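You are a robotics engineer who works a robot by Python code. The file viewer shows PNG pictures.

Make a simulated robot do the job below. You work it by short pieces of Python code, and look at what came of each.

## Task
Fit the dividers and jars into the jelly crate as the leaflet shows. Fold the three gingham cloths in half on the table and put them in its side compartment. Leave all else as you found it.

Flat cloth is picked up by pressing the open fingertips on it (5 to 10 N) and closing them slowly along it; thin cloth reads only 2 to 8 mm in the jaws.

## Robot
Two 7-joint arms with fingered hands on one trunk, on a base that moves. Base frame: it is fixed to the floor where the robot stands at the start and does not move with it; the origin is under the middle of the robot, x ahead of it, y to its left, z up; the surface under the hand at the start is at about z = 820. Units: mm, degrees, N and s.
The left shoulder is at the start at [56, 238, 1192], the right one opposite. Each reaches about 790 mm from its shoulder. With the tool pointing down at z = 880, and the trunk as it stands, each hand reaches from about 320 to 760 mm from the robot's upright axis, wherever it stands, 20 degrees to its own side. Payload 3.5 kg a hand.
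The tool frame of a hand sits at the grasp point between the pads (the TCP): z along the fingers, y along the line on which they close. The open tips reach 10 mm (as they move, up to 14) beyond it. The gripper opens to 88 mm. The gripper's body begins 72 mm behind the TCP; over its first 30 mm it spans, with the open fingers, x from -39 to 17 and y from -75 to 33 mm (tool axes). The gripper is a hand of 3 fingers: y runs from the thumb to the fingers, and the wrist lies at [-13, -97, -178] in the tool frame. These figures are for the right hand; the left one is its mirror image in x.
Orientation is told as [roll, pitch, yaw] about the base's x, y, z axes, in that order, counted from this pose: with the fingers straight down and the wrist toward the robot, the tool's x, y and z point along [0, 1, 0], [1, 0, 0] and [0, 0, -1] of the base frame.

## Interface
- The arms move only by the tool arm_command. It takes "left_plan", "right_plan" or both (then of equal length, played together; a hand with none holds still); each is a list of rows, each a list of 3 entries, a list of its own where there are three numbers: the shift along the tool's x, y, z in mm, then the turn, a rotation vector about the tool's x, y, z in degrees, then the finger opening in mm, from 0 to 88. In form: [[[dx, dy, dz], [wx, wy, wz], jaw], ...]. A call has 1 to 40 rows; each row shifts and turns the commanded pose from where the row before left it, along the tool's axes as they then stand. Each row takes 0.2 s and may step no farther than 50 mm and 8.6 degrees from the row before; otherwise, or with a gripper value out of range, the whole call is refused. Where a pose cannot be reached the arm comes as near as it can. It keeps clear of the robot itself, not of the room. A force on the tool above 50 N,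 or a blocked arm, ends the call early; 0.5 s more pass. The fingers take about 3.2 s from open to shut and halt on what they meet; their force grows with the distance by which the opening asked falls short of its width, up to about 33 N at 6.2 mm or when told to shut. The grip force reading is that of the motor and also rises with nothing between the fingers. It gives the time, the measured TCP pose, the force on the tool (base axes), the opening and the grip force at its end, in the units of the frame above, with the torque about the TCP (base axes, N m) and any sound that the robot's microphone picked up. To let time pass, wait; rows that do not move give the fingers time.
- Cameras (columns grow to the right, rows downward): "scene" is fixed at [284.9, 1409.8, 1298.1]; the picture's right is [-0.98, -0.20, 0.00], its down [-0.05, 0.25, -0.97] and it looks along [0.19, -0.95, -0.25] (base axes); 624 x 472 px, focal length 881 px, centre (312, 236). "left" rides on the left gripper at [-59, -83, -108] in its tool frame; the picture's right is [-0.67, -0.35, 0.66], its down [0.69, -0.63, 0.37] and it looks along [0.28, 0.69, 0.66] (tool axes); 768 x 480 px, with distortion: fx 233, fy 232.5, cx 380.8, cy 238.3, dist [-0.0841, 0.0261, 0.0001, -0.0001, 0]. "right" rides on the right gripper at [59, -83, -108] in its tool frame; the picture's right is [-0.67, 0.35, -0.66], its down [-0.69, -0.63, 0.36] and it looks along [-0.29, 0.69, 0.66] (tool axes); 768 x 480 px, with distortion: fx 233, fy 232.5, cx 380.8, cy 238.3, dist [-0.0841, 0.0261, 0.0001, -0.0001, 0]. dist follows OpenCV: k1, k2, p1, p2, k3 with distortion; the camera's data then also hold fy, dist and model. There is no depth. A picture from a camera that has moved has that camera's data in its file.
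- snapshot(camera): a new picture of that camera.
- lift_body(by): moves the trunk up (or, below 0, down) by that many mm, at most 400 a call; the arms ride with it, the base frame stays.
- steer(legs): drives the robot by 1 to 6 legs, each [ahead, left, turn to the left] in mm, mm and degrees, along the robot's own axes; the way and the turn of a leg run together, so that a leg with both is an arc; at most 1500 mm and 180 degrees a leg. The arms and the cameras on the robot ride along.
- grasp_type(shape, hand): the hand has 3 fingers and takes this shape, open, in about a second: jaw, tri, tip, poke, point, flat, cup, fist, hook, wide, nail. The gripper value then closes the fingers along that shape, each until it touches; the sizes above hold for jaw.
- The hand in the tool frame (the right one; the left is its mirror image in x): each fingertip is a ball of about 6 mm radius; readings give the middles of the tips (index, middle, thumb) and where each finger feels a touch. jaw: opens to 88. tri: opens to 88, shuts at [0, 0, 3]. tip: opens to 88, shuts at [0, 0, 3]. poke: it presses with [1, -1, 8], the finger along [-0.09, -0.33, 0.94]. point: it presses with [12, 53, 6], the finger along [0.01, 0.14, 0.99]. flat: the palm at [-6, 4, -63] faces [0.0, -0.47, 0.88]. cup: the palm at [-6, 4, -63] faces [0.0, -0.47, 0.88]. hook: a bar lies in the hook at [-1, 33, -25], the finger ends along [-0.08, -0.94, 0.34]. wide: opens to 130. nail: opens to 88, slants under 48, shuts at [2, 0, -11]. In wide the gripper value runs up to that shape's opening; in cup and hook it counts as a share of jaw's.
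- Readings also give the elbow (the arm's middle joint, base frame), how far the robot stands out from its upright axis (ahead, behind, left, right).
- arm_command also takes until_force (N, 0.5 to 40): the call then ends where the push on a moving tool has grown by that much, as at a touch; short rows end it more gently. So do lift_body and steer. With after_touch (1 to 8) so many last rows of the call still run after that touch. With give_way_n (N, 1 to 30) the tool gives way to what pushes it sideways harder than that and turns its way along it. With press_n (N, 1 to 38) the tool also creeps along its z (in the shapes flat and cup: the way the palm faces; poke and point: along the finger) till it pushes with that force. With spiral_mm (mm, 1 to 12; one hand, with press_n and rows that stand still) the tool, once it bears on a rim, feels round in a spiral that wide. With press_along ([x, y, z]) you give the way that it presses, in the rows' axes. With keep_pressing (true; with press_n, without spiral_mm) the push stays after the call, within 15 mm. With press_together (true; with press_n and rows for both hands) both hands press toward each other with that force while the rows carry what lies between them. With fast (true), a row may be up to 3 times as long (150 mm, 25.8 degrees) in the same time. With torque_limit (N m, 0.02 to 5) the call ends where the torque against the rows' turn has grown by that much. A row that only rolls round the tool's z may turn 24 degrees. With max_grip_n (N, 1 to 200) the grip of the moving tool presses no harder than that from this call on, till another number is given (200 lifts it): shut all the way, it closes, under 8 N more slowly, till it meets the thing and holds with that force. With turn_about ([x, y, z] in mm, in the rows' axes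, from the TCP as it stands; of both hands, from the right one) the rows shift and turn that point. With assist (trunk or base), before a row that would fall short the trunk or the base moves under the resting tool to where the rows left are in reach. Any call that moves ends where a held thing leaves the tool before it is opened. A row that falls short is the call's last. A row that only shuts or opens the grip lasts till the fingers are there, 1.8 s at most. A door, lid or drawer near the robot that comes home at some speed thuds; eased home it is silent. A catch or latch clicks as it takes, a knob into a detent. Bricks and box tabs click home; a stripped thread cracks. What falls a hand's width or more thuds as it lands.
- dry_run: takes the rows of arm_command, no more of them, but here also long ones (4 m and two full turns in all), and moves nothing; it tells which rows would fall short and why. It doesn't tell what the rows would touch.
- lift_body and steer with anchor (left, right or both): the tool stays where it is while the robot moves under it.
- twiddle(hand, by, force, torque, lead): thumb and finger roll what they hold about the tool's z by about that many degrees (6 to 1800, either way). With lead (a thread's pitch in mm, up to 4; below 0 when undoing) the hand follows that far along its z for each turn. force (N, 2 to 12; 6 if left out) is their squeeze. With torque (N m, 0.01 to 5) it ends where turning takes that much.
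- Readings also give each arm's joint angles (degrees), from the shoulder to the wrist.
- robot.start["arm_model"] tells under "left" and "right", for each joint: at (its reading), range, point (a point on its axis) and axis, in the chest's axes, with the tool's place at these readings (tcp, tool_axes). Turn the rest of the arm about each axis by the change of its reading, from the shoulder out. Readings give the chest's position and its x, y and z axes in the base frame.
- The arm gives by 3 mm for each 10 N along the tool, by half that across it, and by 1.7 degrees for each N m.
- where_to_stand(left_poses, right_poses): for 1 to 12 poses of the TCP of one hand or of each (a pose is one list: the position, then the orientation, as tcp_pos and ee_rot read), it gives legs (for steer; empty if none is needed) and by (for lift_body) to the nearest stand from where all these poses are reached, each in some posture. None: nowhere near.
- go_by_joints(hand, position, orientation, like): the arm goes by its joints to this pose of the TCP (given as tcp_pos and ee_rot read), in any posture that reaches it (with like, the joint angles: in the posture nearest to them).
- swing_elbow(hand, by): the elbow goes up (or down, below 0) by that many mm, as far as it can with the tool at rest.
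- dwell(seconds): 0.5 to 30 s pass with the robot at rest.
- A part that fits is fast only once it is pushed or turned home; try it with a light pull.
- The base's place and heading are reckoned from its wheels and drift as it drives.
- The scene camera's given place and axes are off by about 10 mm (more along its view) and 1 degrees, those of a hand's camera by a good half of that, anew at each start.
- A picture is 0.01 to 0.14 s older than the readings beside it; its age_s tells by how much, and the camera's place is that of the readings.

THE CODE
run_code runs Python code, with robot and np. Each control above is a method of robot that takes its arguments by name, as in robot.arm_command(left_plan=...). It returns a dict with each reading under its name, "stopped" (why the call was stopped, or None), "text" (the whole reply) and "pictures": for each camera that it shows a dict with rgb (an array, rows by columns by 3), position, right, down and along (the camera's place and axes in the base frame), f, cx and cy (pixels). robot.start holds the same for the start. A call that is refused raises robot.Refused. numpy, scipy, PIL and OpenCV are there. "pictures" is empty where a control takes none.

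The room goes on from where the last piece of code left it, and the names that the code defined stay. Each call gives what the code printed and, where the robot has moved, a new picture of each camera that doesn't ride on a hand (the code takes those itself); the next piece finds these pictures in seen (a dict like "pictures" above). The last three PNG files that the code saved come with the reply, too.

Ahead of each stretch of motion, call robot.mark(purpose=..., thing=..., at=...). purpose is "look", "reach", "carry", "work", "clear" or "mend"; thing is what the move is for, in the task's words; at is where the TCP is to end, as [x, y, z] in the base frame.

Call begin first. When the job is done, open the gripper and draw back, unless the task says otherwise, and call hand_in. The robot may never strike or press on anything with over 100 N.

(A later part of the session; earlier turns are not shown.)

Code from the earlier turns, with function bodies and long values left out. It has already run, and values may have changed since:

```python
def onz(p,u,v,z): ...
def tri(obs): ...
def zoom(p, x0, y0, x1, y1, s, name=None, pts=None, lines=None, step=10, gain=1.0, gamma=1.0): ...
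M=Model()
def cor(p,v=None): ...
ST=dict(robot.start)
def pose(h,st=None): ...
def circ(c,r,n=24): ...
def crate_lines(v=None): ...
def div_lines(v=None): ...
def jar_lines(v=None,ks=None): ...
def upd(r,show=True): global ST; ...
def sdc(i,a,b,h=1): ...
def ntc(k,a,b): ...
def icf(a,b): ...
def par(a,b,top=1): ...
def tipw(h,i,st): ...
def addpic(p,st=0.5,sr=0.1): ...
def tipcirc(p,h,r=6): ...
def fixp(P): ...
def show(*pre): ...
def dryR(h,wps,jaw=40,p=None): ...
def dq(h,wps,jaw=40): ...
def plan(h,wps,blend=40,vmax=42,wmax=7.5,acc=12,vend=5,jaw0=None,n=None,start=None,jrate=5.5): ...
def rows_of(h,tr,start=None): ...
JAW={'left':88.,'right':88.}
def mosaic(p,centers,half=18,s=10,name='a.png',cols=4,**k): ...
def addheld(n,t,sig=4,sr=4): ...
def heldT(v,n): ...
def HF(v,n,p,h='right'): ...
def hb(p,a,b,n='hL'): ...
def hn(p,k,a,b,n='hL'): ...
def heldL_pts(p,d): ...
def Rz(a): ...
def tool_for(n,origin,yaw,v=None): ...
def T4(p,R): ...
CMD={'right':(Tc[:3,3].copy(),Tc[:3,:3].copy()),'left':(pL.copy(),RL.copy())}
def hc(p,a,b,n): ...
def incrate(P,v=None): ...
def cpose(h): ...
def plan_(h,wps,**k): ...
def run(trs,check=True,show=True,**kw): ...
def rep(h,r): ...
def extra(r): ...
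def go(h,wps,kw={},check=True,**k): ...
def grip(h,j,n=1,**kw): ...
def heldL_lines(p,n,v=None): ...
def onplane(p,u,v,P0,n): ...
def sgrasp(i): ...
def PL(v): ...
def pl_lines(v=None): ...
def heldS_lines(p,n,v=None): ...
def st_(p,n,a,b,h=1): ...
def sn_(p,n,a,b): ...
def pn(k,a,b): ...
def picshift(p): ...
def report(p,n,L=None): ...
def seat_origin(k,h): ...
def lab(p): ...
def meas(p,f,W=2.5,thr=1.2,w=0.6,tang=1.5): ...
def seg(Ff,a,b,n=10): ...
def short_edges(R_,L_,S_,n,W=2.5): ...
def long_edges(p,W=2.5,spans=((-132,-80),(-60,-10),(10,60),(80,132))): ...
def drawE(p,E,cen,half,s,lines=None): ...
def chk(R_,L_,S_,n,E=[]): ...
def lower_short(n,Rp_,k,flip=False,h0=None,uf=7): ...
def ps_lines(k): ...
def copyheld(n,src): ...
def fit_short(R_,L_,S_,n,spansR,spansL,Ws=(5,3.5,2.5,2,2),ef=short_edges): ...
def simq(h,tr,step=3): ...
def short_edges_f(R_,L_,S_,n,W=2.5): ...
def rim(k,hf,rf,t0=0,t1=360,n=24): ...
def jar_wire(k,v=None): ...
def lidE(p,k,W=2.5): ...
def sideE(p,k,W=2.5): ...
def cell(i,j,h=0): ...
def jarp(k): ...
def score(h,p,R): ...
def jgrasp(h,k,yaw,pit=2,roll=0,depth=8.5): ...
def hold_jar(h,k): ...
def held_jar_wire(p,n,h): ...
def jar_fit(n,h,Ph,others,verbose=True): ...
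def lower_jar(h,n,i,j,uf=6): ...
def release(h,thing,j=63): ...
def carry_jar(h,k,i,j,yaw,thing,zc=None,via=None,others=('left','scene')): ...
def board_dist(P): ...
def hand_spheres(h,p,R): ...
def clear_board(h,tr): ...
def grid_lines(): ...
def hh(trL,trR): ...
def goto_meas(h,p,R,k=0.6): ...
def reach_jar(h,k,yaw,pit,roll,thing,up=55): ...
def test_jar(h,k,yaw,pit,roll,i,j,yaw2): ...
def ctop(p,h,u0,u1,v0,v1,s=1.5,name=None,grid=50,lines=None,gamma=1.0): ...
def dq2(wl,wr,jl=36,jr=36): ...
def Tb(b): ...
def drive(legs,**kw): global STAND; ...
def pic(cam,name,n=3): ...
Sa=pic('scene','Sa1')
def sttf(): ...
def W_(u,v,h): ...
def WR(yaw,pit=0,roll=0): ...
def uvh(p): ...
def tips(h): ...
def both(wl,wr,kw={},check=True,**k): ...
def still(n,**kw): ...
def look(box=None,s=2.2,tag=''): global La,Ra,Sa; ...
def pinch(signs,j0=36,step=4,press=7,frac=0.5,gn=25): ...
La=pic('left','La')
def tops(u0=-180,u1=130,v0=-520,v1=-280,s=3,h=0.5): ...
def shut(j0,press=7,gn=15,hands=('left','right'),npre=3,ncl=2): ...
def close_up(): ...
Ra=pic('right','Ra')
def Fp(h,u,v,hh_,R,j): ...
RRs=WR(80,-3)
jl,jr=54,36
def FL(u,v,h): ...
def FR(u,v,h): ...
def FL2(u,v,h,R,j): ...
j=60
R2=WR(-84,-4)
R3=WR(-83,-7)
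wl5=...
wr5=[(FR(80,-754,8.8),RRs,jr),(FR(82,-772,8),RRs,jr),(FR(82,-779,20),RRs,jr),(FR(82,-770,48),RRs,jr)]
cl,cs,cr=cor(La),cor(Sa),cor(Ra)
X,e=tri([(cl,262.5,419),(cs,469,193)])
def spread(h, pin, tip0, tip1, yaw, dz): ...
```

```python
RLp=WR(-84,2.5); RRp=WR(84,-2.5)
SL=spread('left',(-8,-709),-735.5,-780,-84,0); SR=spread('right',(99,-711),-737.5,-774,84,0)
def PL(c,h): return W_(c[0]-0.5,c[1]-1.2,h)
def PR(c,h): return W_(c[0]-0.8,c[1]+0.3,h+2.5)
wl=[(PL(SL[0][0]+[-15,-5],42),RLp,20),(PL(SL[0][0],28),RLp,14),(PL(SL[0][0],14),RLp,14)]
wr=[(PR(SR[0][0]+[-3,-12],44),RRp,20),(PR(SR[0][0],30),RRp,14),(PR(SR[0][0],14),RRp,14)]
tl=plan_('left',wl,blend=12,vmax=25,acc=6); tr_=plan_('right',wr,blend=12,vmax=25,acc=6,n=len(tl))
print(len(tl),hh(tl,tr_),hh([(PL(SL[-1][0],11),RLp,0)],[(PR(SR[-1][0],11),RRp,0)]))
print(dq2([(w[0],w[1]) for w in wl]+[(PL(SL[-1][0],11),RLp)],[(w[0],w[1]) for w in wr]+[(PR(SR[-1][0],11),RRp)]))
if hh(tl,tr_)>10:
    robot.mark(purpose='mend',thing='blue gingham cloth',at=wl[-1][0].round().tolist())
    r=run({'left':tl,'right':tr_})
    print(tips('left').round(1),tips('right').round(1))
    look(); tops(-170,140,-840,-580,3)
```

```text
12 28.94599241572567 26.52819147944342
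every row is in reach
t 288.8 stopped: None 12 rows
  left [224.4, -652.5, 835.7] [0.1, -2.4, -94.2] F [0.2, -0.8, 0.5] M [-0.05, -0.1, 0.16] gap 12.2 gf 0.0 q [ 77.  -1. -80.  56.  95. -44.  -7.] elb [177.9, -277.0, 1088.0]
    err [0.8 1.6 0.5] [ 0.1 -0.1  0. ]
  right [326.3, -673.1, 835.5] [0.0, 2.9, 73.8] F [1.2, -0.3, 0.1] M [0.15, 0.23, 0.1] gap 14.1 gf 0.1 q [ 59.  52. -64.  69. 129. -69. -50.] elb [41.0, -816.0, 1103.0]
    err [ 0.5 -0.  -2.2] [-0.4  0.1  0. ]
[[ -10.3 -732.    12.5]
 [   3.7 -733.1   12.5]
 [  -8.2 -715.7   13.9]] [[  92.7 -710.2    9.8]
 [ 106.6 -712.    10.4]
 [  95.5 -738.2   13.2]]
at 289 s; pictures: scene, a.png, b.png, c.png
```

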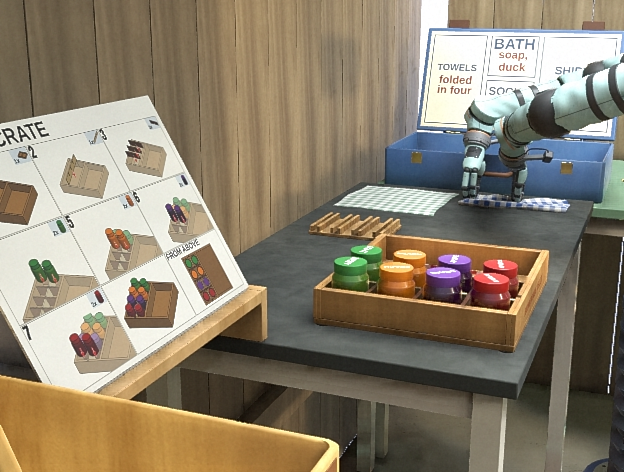

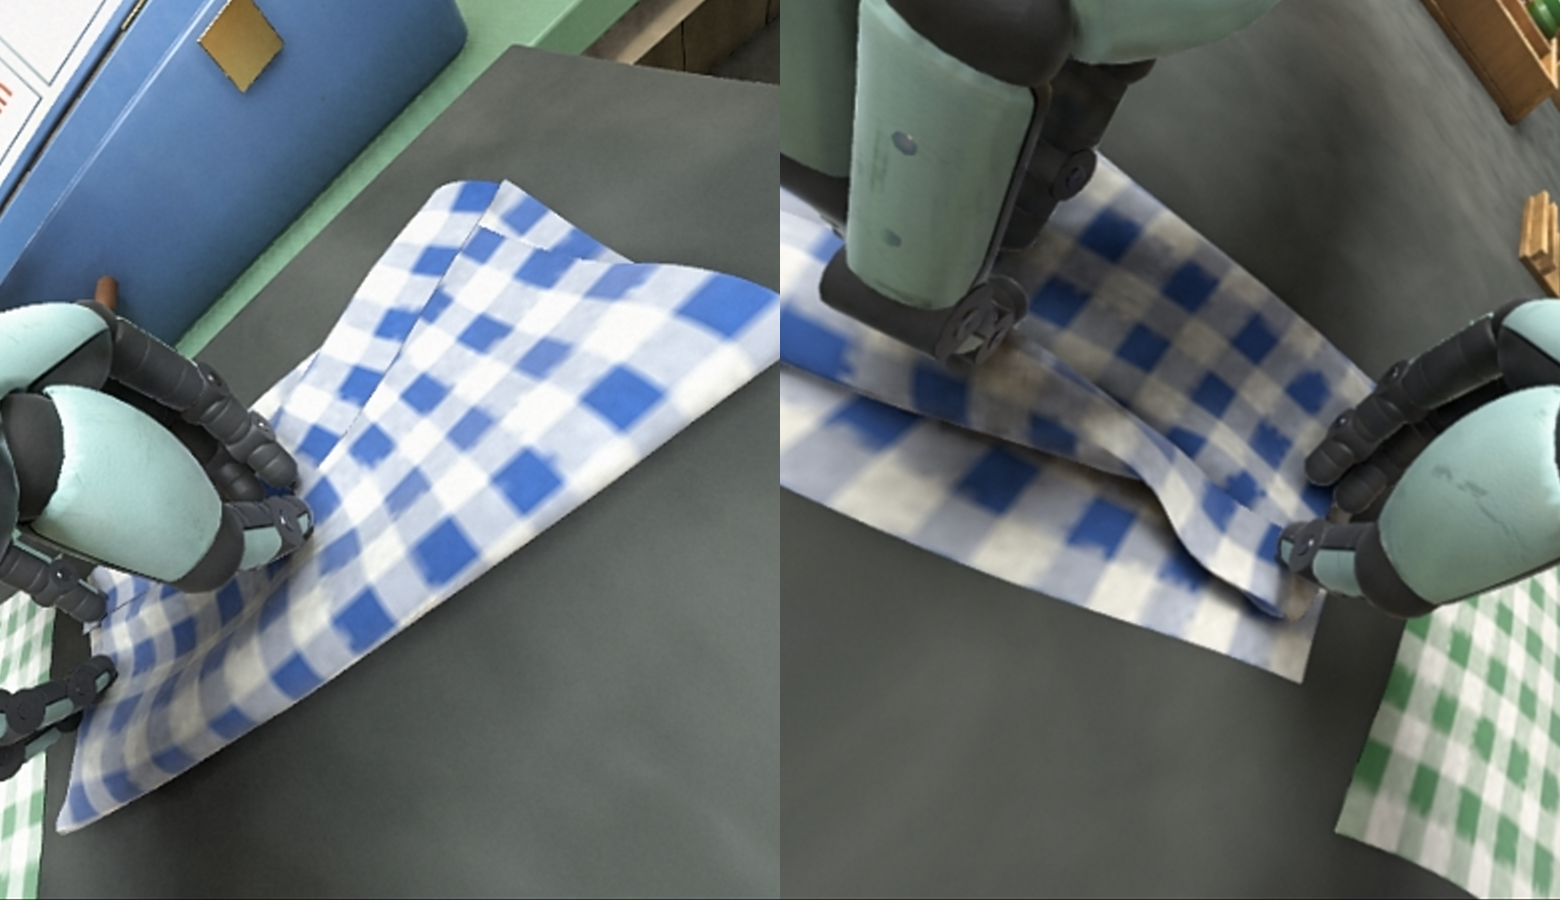

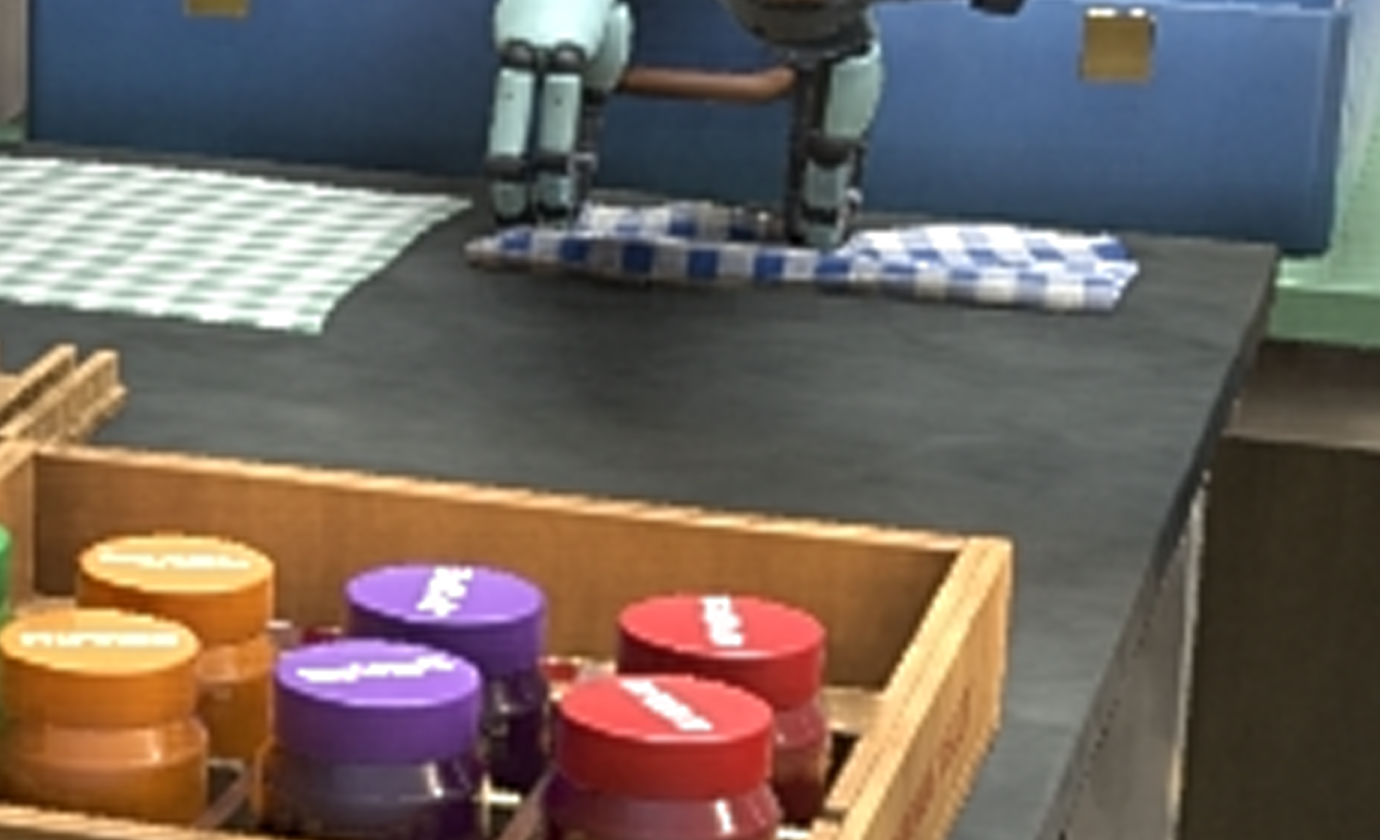

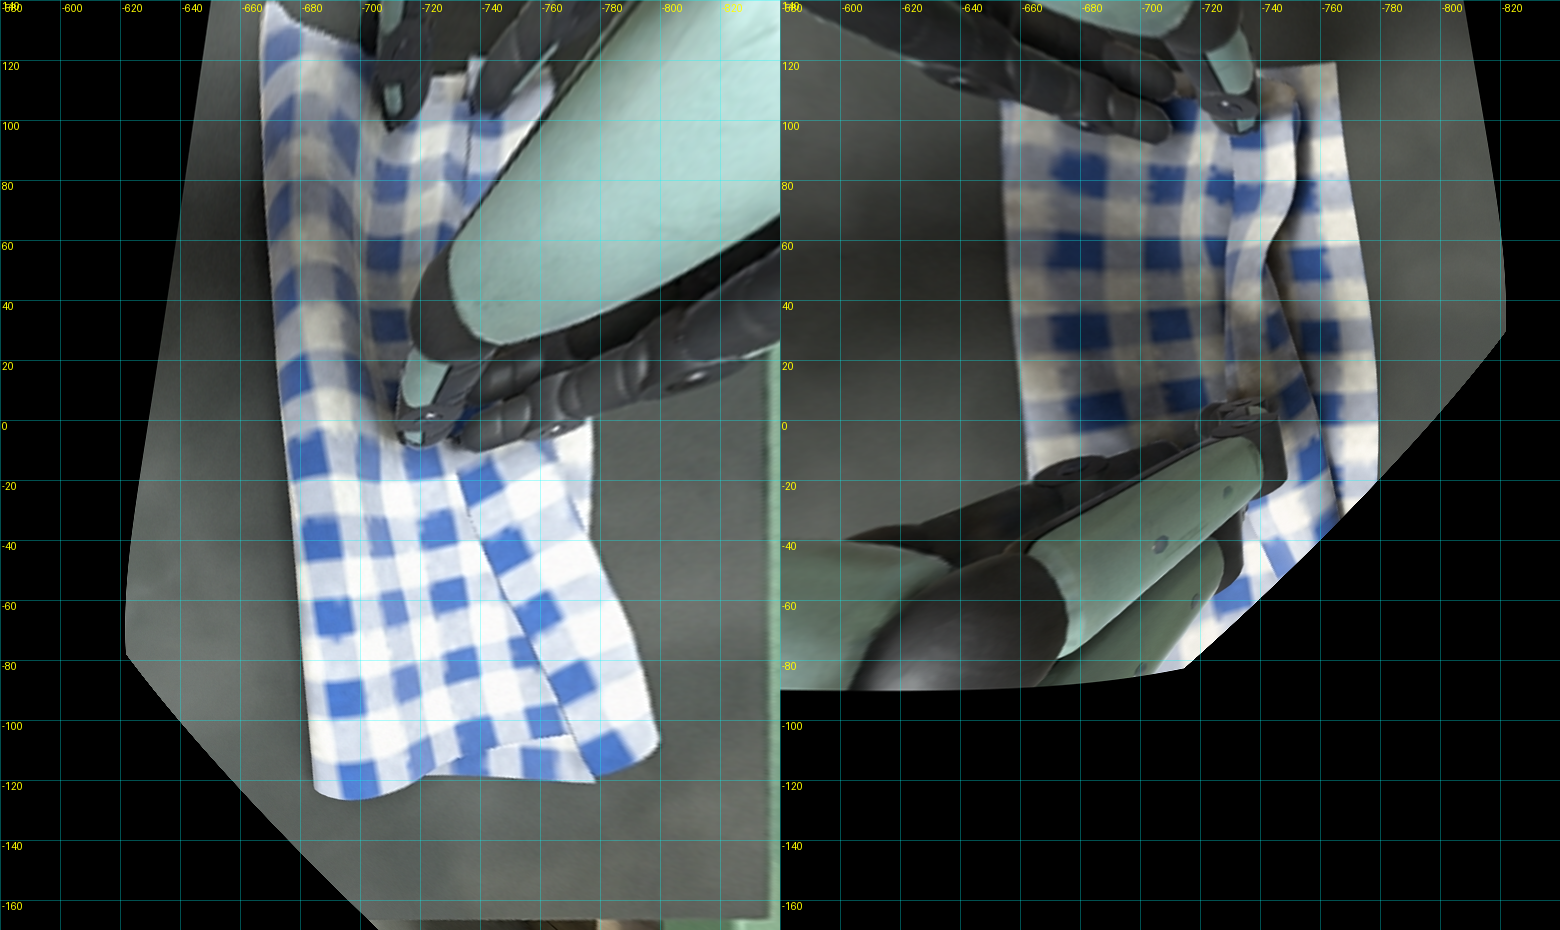

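```python
print(ST['time'],uvh(pose('left')[0]),uvh(pose('right')[0]),JAW)
def ydir(h):
    R=CMD[h][1]; d=R[:,1].copy(); d[2]=0; return R.T@(d/np.linalg.norm(d))
dl,dr=ydir('left'),-ydir('right')
def row(d,s,j): return [[float(x) for x in d*s],[0,0,0],float(j)]
rl=[row(dl,2,14),row(dl,0,14),row(dl,0,14)]+[row(dl,s,j) for s,j in zip([4.5,3.5,3,2.5,2.5,2.5,2.5,2.5],[17,22,27,32,37,42,47,52])]+[row(dl,0,52)]
rr=[row(dr,0,14)]*3+[row(dr,s,j) for s,j in zip([2,2.5,2,2.5,2,2.5,2,2],[18,23,27,32,36,41,45,49])]+[row(dr,0,49)]
robot.mark(purpose='mend',thing='blue gingham cloth',at=W_(-5,-749,11).round().tolist())
r=upd(robot.arm_command(left_plan=rl,right_plan=rr,press_n=4),False); print(r['time'],r['stopped'])
JAW['left'],JAW['right']=52,49
for h in ('left','right'): CMD[h]=pose(h); rep(h,r); print(uvh(pose(h)[0]),tips(h).round(1))
extra(r)
look(); tops(-170,140,-840,-580,3)
```

```text
288.8 [  -6.7 -721.6   14.6] [  97.2 -723.8   14.4] {'left': 14.0, 'right': 14.0}
291.7 None
  left [222.8, -677.7, 830.7] [0.1, -2.4, -94.2] F [0.2, 0.0, 2.5] M [-0.11, 0.11, 0.0] gap 53.1 gf 0.0 q [ 77.  -9. -77.  43.  99. -46. -15.] elb [154.0, -310.0, 1085.0]
[  -3.8 -746.7    9.6] [[  -5.8 -778.3    8.3]
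 [  10.  -777.3    6.4]
 [  -7.  -712.1    5.4]]
  right [321.9, -689.9, 832.2] [-0.1, 2.6, 73.9] F [1.8, 0.2, 5.5] M [0.03, 0.37, 0.21] gap 50.6 gf 0.1 q [ 58.  52. -62.  67. 130. -70. -53.] elb [35.0, -820.0, 1100.0]
[  95.9 -741.1   11.1] [[  94.2 -706.8    6.6]
 [ 108.8 -709.2    6.5]
 [  92.9 -772.7   10.5]]
at 292 s; pictures: scene, a.png, b.png, c.png
```

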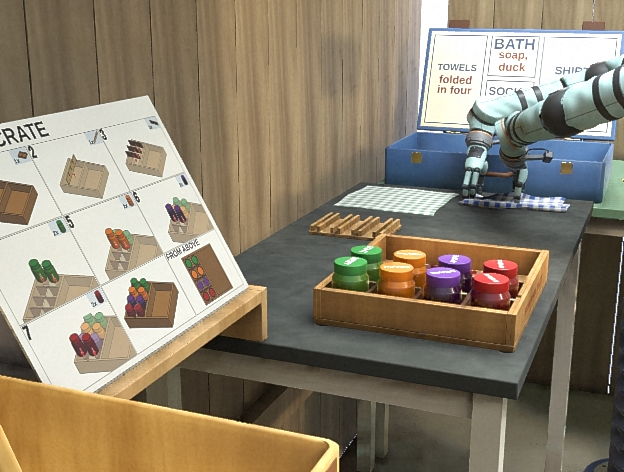

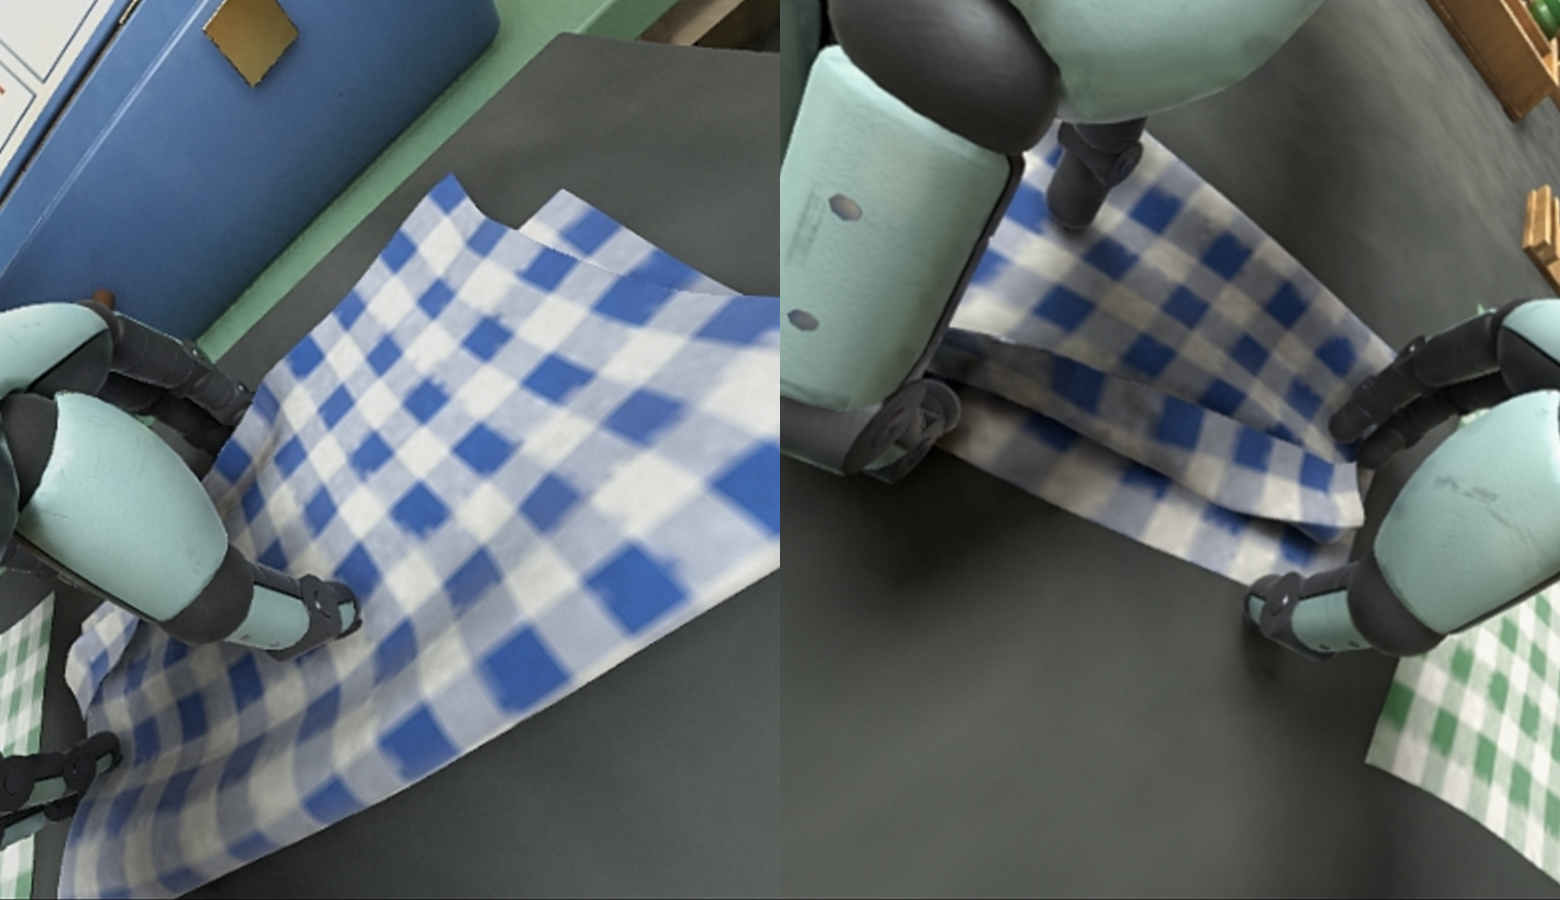

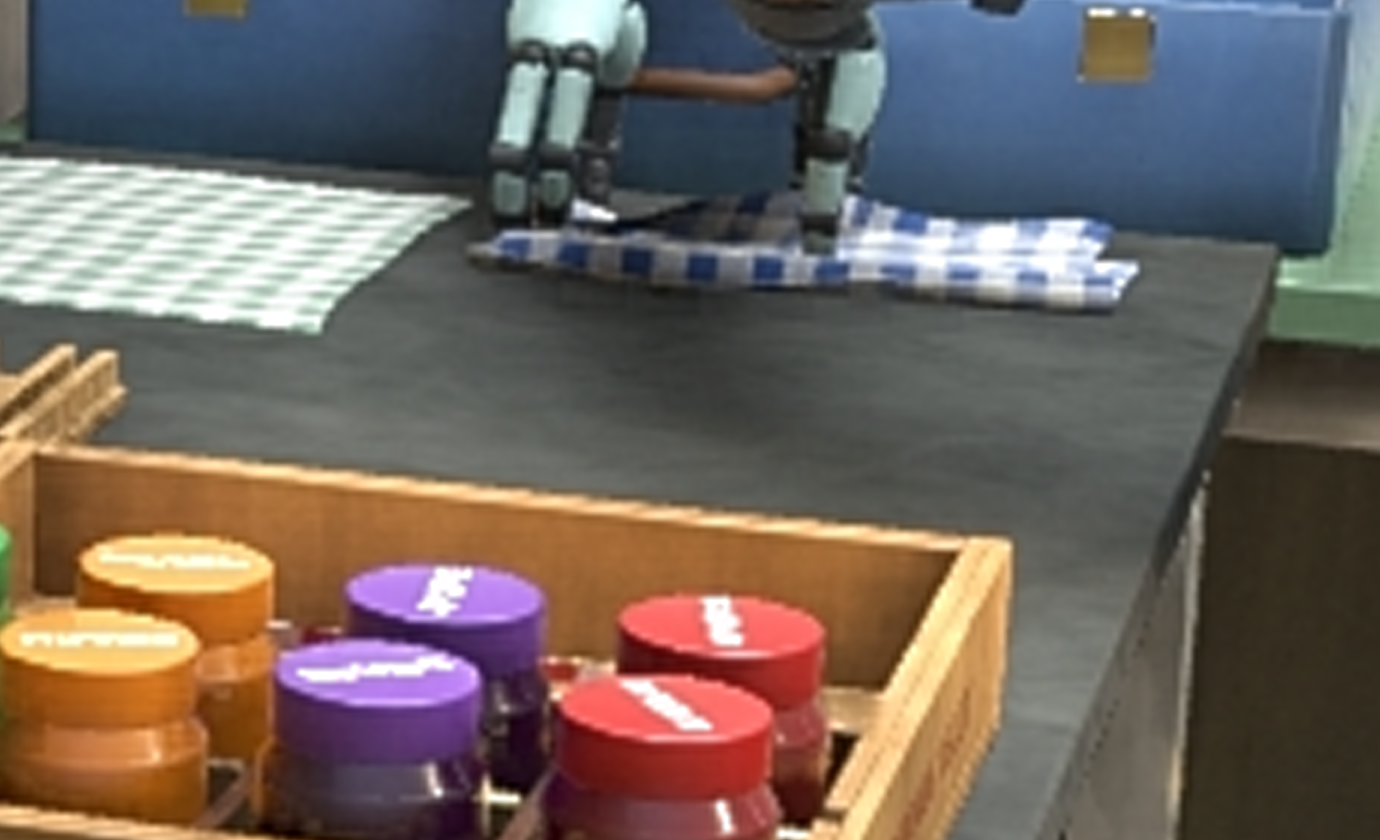

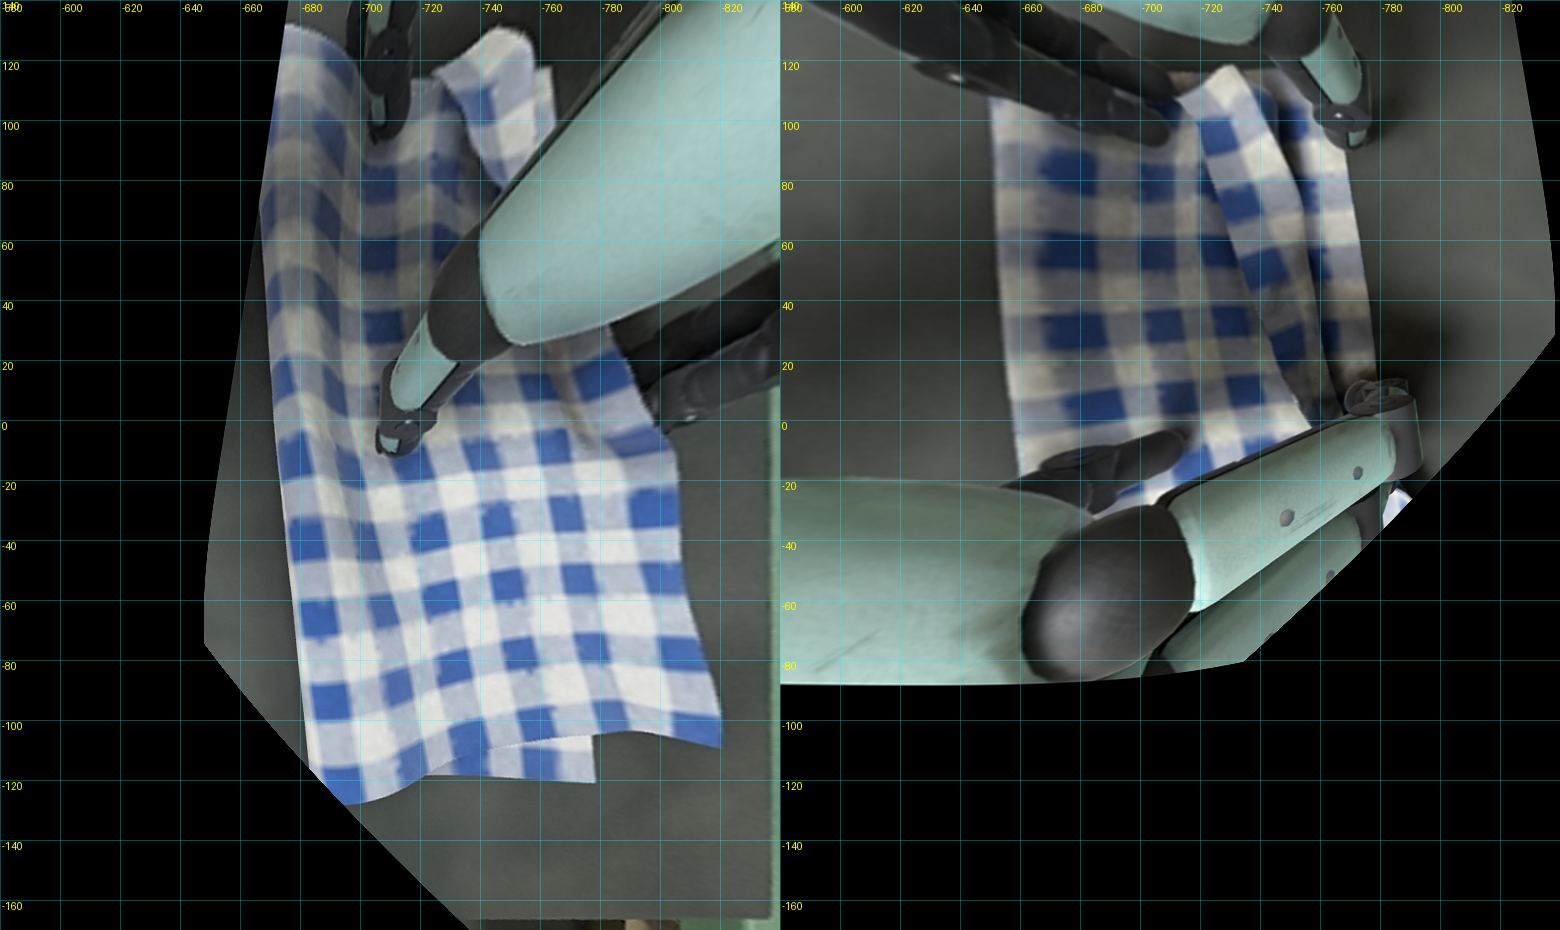

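```python
def FR2(u,v,h,j): return Fp('right',u-0.8,v,h+2.4,RRp,j)
RRp=WR(84,-3.5)
tl=[(W_(u,v,h),RLp,52) for u,v,h in [(-4,-749,14),(-5,-752,21),(-7,-754,30),(-12,-755,40),(-20,-753,48),(-30,-750,54),(-41,-745,58),(-53,-739,60),(-64,-733,61),(-74,-727,61),(-82,-722,60),(-88,-718,59),(-92,-715,58),(-94,-714,58)]]
tr_=[(FR2(u,v,h,j),RRp,j) for u,v,h,j in [(100,-707,9,49),(97,-707,9.5,49),(95,-709,9.2,49),(94,-714,8.8,45),(93,-721,8.8,41),(93,-729,8.8,37),(93,-738,8.8,33),(93,-747,8.8,29),(93,-756,8.8,25),(93,-764,9,25),(93,-771,12,25),(93,-774,20,25),(93,-772,32,25),(93,-765,44,25)]]
print(hh(tl,tr_))
robot.mark(purpose='mend',thing='blue gingham cloth',at=tr_[-1][0].round().tolist())
if hh(tl,tr_)>10:
    r=run({'left':tl,'right':tr_})
    print(tips('left').round(1),tips('right').round(1))
    look(); tops(-170,140,-840,-580,3)
```

```text
5.970343379172512
at 292 s; pictures: none, as the robot has not moved
```

```python
print([round(hh([a],[b])) for a,b in zip(tl,tr_)])
tl=[(W_(u,v,h),RLp,52) for u,v,h in [(-5,-749,14),(-9,-751,22),(-16,-752,32),(-26,-751,42),(-38,-748,50),(-51,-743,56),(-64,-737,59),(-75,-730,60),(-84,-724,60),(-90,-719,59),(-93,-716,58),(-94,-714,58),(-94,-714,58),(-94,-714,58)]]
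tr_=[(FR2(u,v,h,j),RRp,j) for u,v,h,j in [(101,-707,9,49),(99,-707,9.5,49),(97,-709,9.2,49),(95,-714,8.8,45),(94,-721,8.8,41),(93,-729,8.8,37),(93,-738,8.8,33),(93,-747,8.8,29),(93,-756,8.8,25),(93,-764,9,25),(93,-771,12,25),(93,-774,20,25),(93,-772,32,25),(93,-765,44,25)]]
print([round(hh([a],[b])) for a,b in zip(tl,tr_)])
if hh(tl,tr_)>10:
    r=run({'left':tl,'right':tr_})
    print(tips('left').round(1),tips('right').round(1))
    look(); tops(-170,140,-840,-580,3)
```

```text
[18, 12, 9, 6, 7, 15, 28, 45, 61, 78, 93, 104, 110, 112]
[19, 14, 14, 14, 21, 34, 50, 67, 82, 95, 105, 111, 112, 112]
t 295.2 stopped: None 14 rows
  left [139.6, -630.0, 878.9] [0.1, -2.4, -94.2] F [-0.9, 1.3, 2.3] M [-0.05, -0.25, 0.12] gap 51.7 gf 0.2 q [ 89.   8. -92.  86.  76. -39.  33.] elb [209.0, -259.0, 1151.0]
    err [-0.2 -0.6 -0.3] [ 0.1 -0.1  0. ]
  right [306.0, -730.0, 871.1] [-0.1, 3.8, 73.9] F [1.9, -1.8, -1.3] M [0.23, 0.21, 0.2] gap 25.6 gf 0.1 q [ 58.  60. -60.  72. 133. -75. -51.] elb [14.0, -846.0, 1125.0]
    err [-0.8 -0.1 -1.1] [-0.3 -0.   0.1]
[[ -96.2 -746.1   56.5]
 [ -81.1 -746.    55.1]
 [ -97.1 -682.9   53.1]] [[  84.4 -765.4   46.6]
 [  99.2 -765.6   44.9]
 [  85.6 -801.9   49.4]]
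at 295 s; pictures: scene, a.png, b.png, c.png
```

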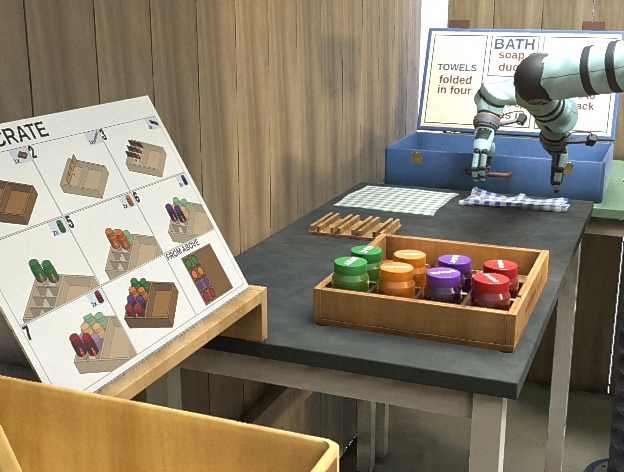

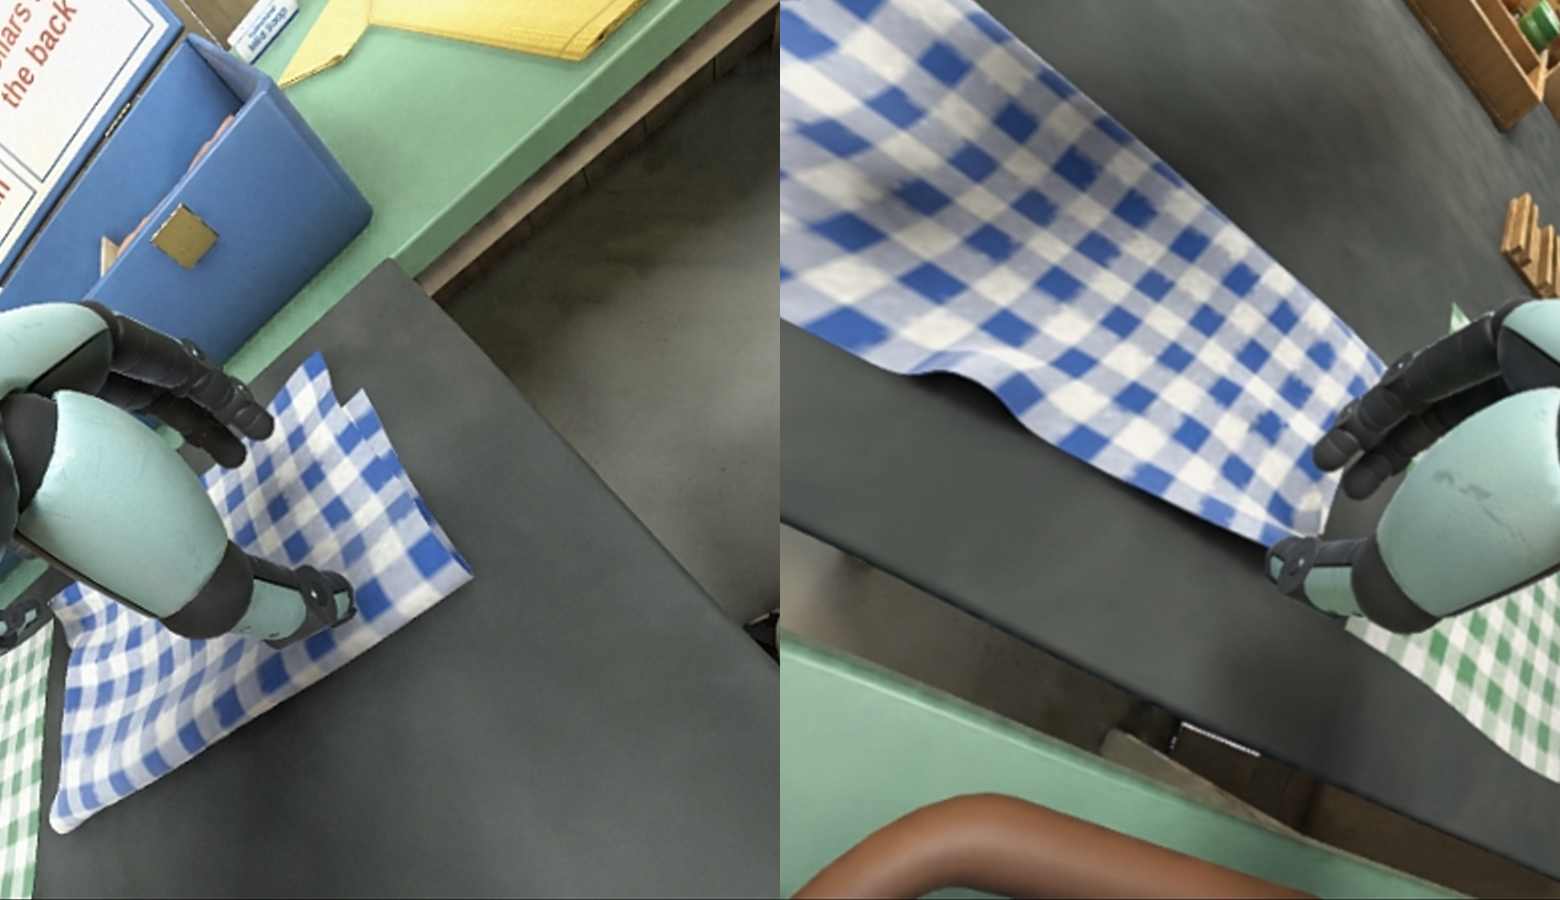

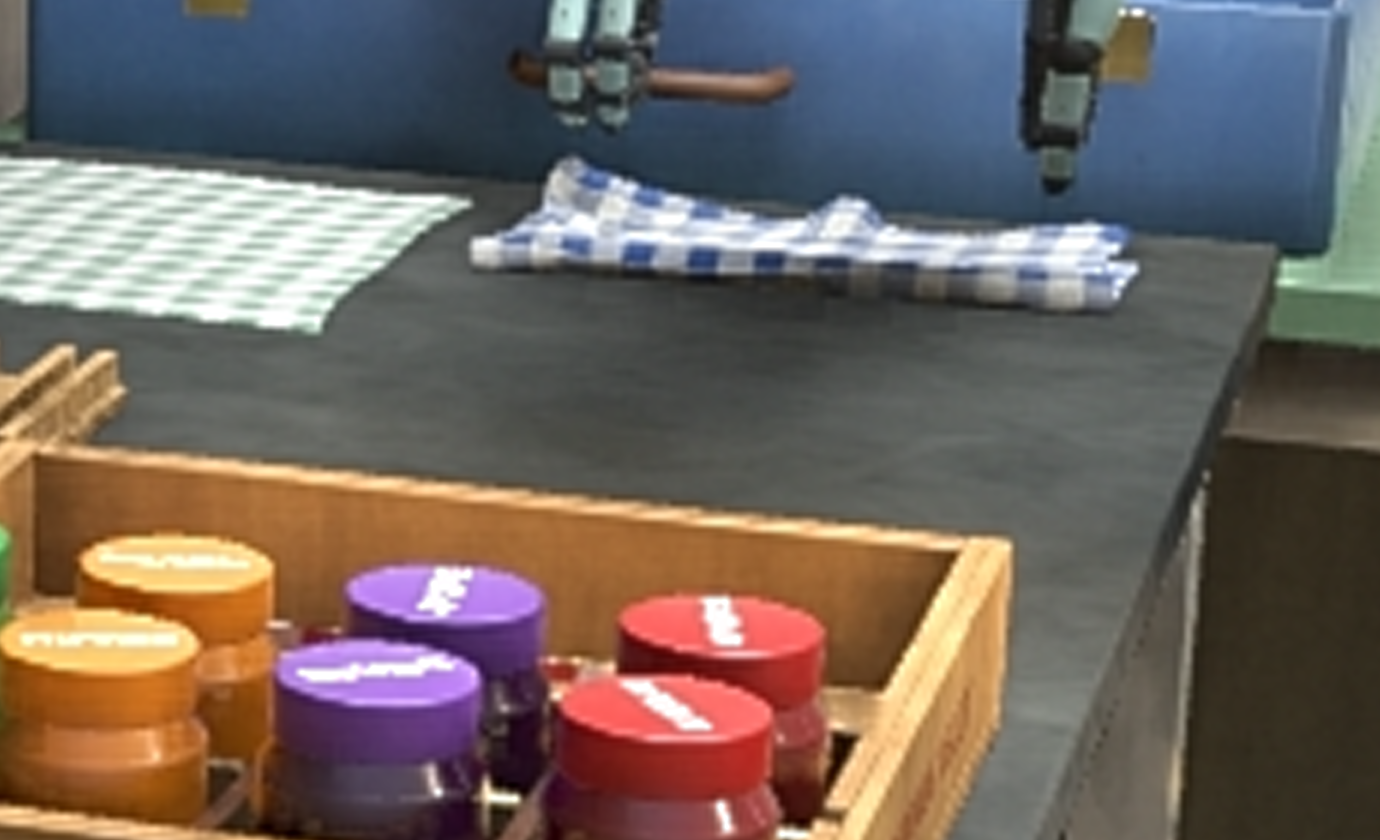

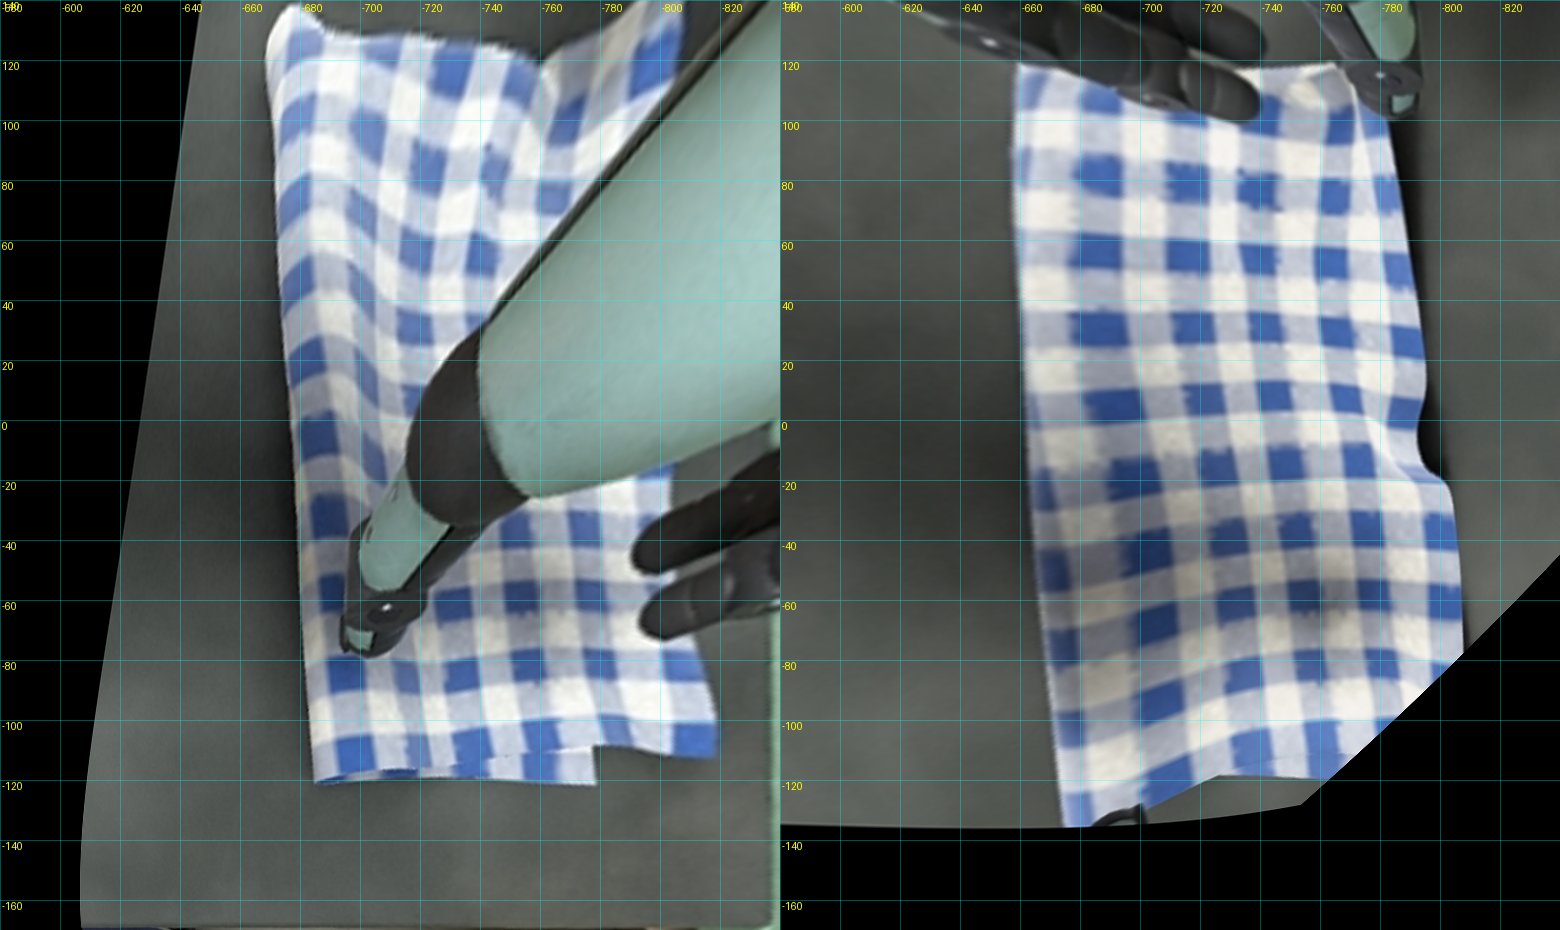

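```python
RL_=WR(-84,2); RR_=WR(80,-1.5)
wl=[(W_(-101,-690,44),RL_,42),(W_(-102,-686,28),RL_,42),(W_(-102,-686,12),RL_,42)]
wr=[(W_(95,-690,48),RR_,46),(W_(95,-672,32),RR_,46),(W_(95,-672,13.5),RR_,46)]
robot.mark(purpose='reach',thing='folded blue gingham cloth',at=wl[-1][0].round().tolist())
r=both(wl,wr,blend=15,vmax=24,acc=6)
for h in ('left','right'): print(tips(h).round(1),r[h+'_fingertips'])
look(); tops(-170,140,-840,-580,3)
```

```text
t 297.3 stopped: None 8 rows
  left [136.5, -600.6, 832.8] [-0.1, -1.9, -94.2] F [-0.2, 0.0, 1.7] M [-0.02, 0.03, 0.11] gap 41.6 gf 0.2 q [ 82.  10. -95.  87.  68. -37.  35.] elb [209.0, -237.0, 1119.0]
    err [-0.4 -0.2 -0.4] [0.1 0.1 0. ]
  right [332.4, -622.4, 832.9] [0.0, 1.6, 69.8] F [2.6, -0.8, 0.1] M [0.03, 0.45, 0.29] gap 44.1 gf 0.0 q [ 60.  48. -65.  73. 121. -62. -42.] elb [49.0, -805.0, 1096.0]
    err [-0.8 -0.8 -1.8] [-0.1  0.   0. ]
  uvh [-102.5 -686.2   11.7] [  94.2 -672.8   11.8]
[[-103.9 -713.     9.7]
 [ -89.3 -712.3   10.5]
 [-105.4 -660.2    9.2]] [[-4.3, 26.5, 2.9], [10.3, 27.3, 2.1], [-0.2, -26.2, 1.6]]
[[  95.1 -643.6    7.5]
 [ 108.6 -645.7    6.7]
 [  88.9 -701.3   10.5]] [[4.2, 29.0, 3.5], [-9.5, 29.3, 4.2], [0.3, -28.9, 2.1]]
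at 297 s; pictures: scene, a.png, b.png, c.png
```

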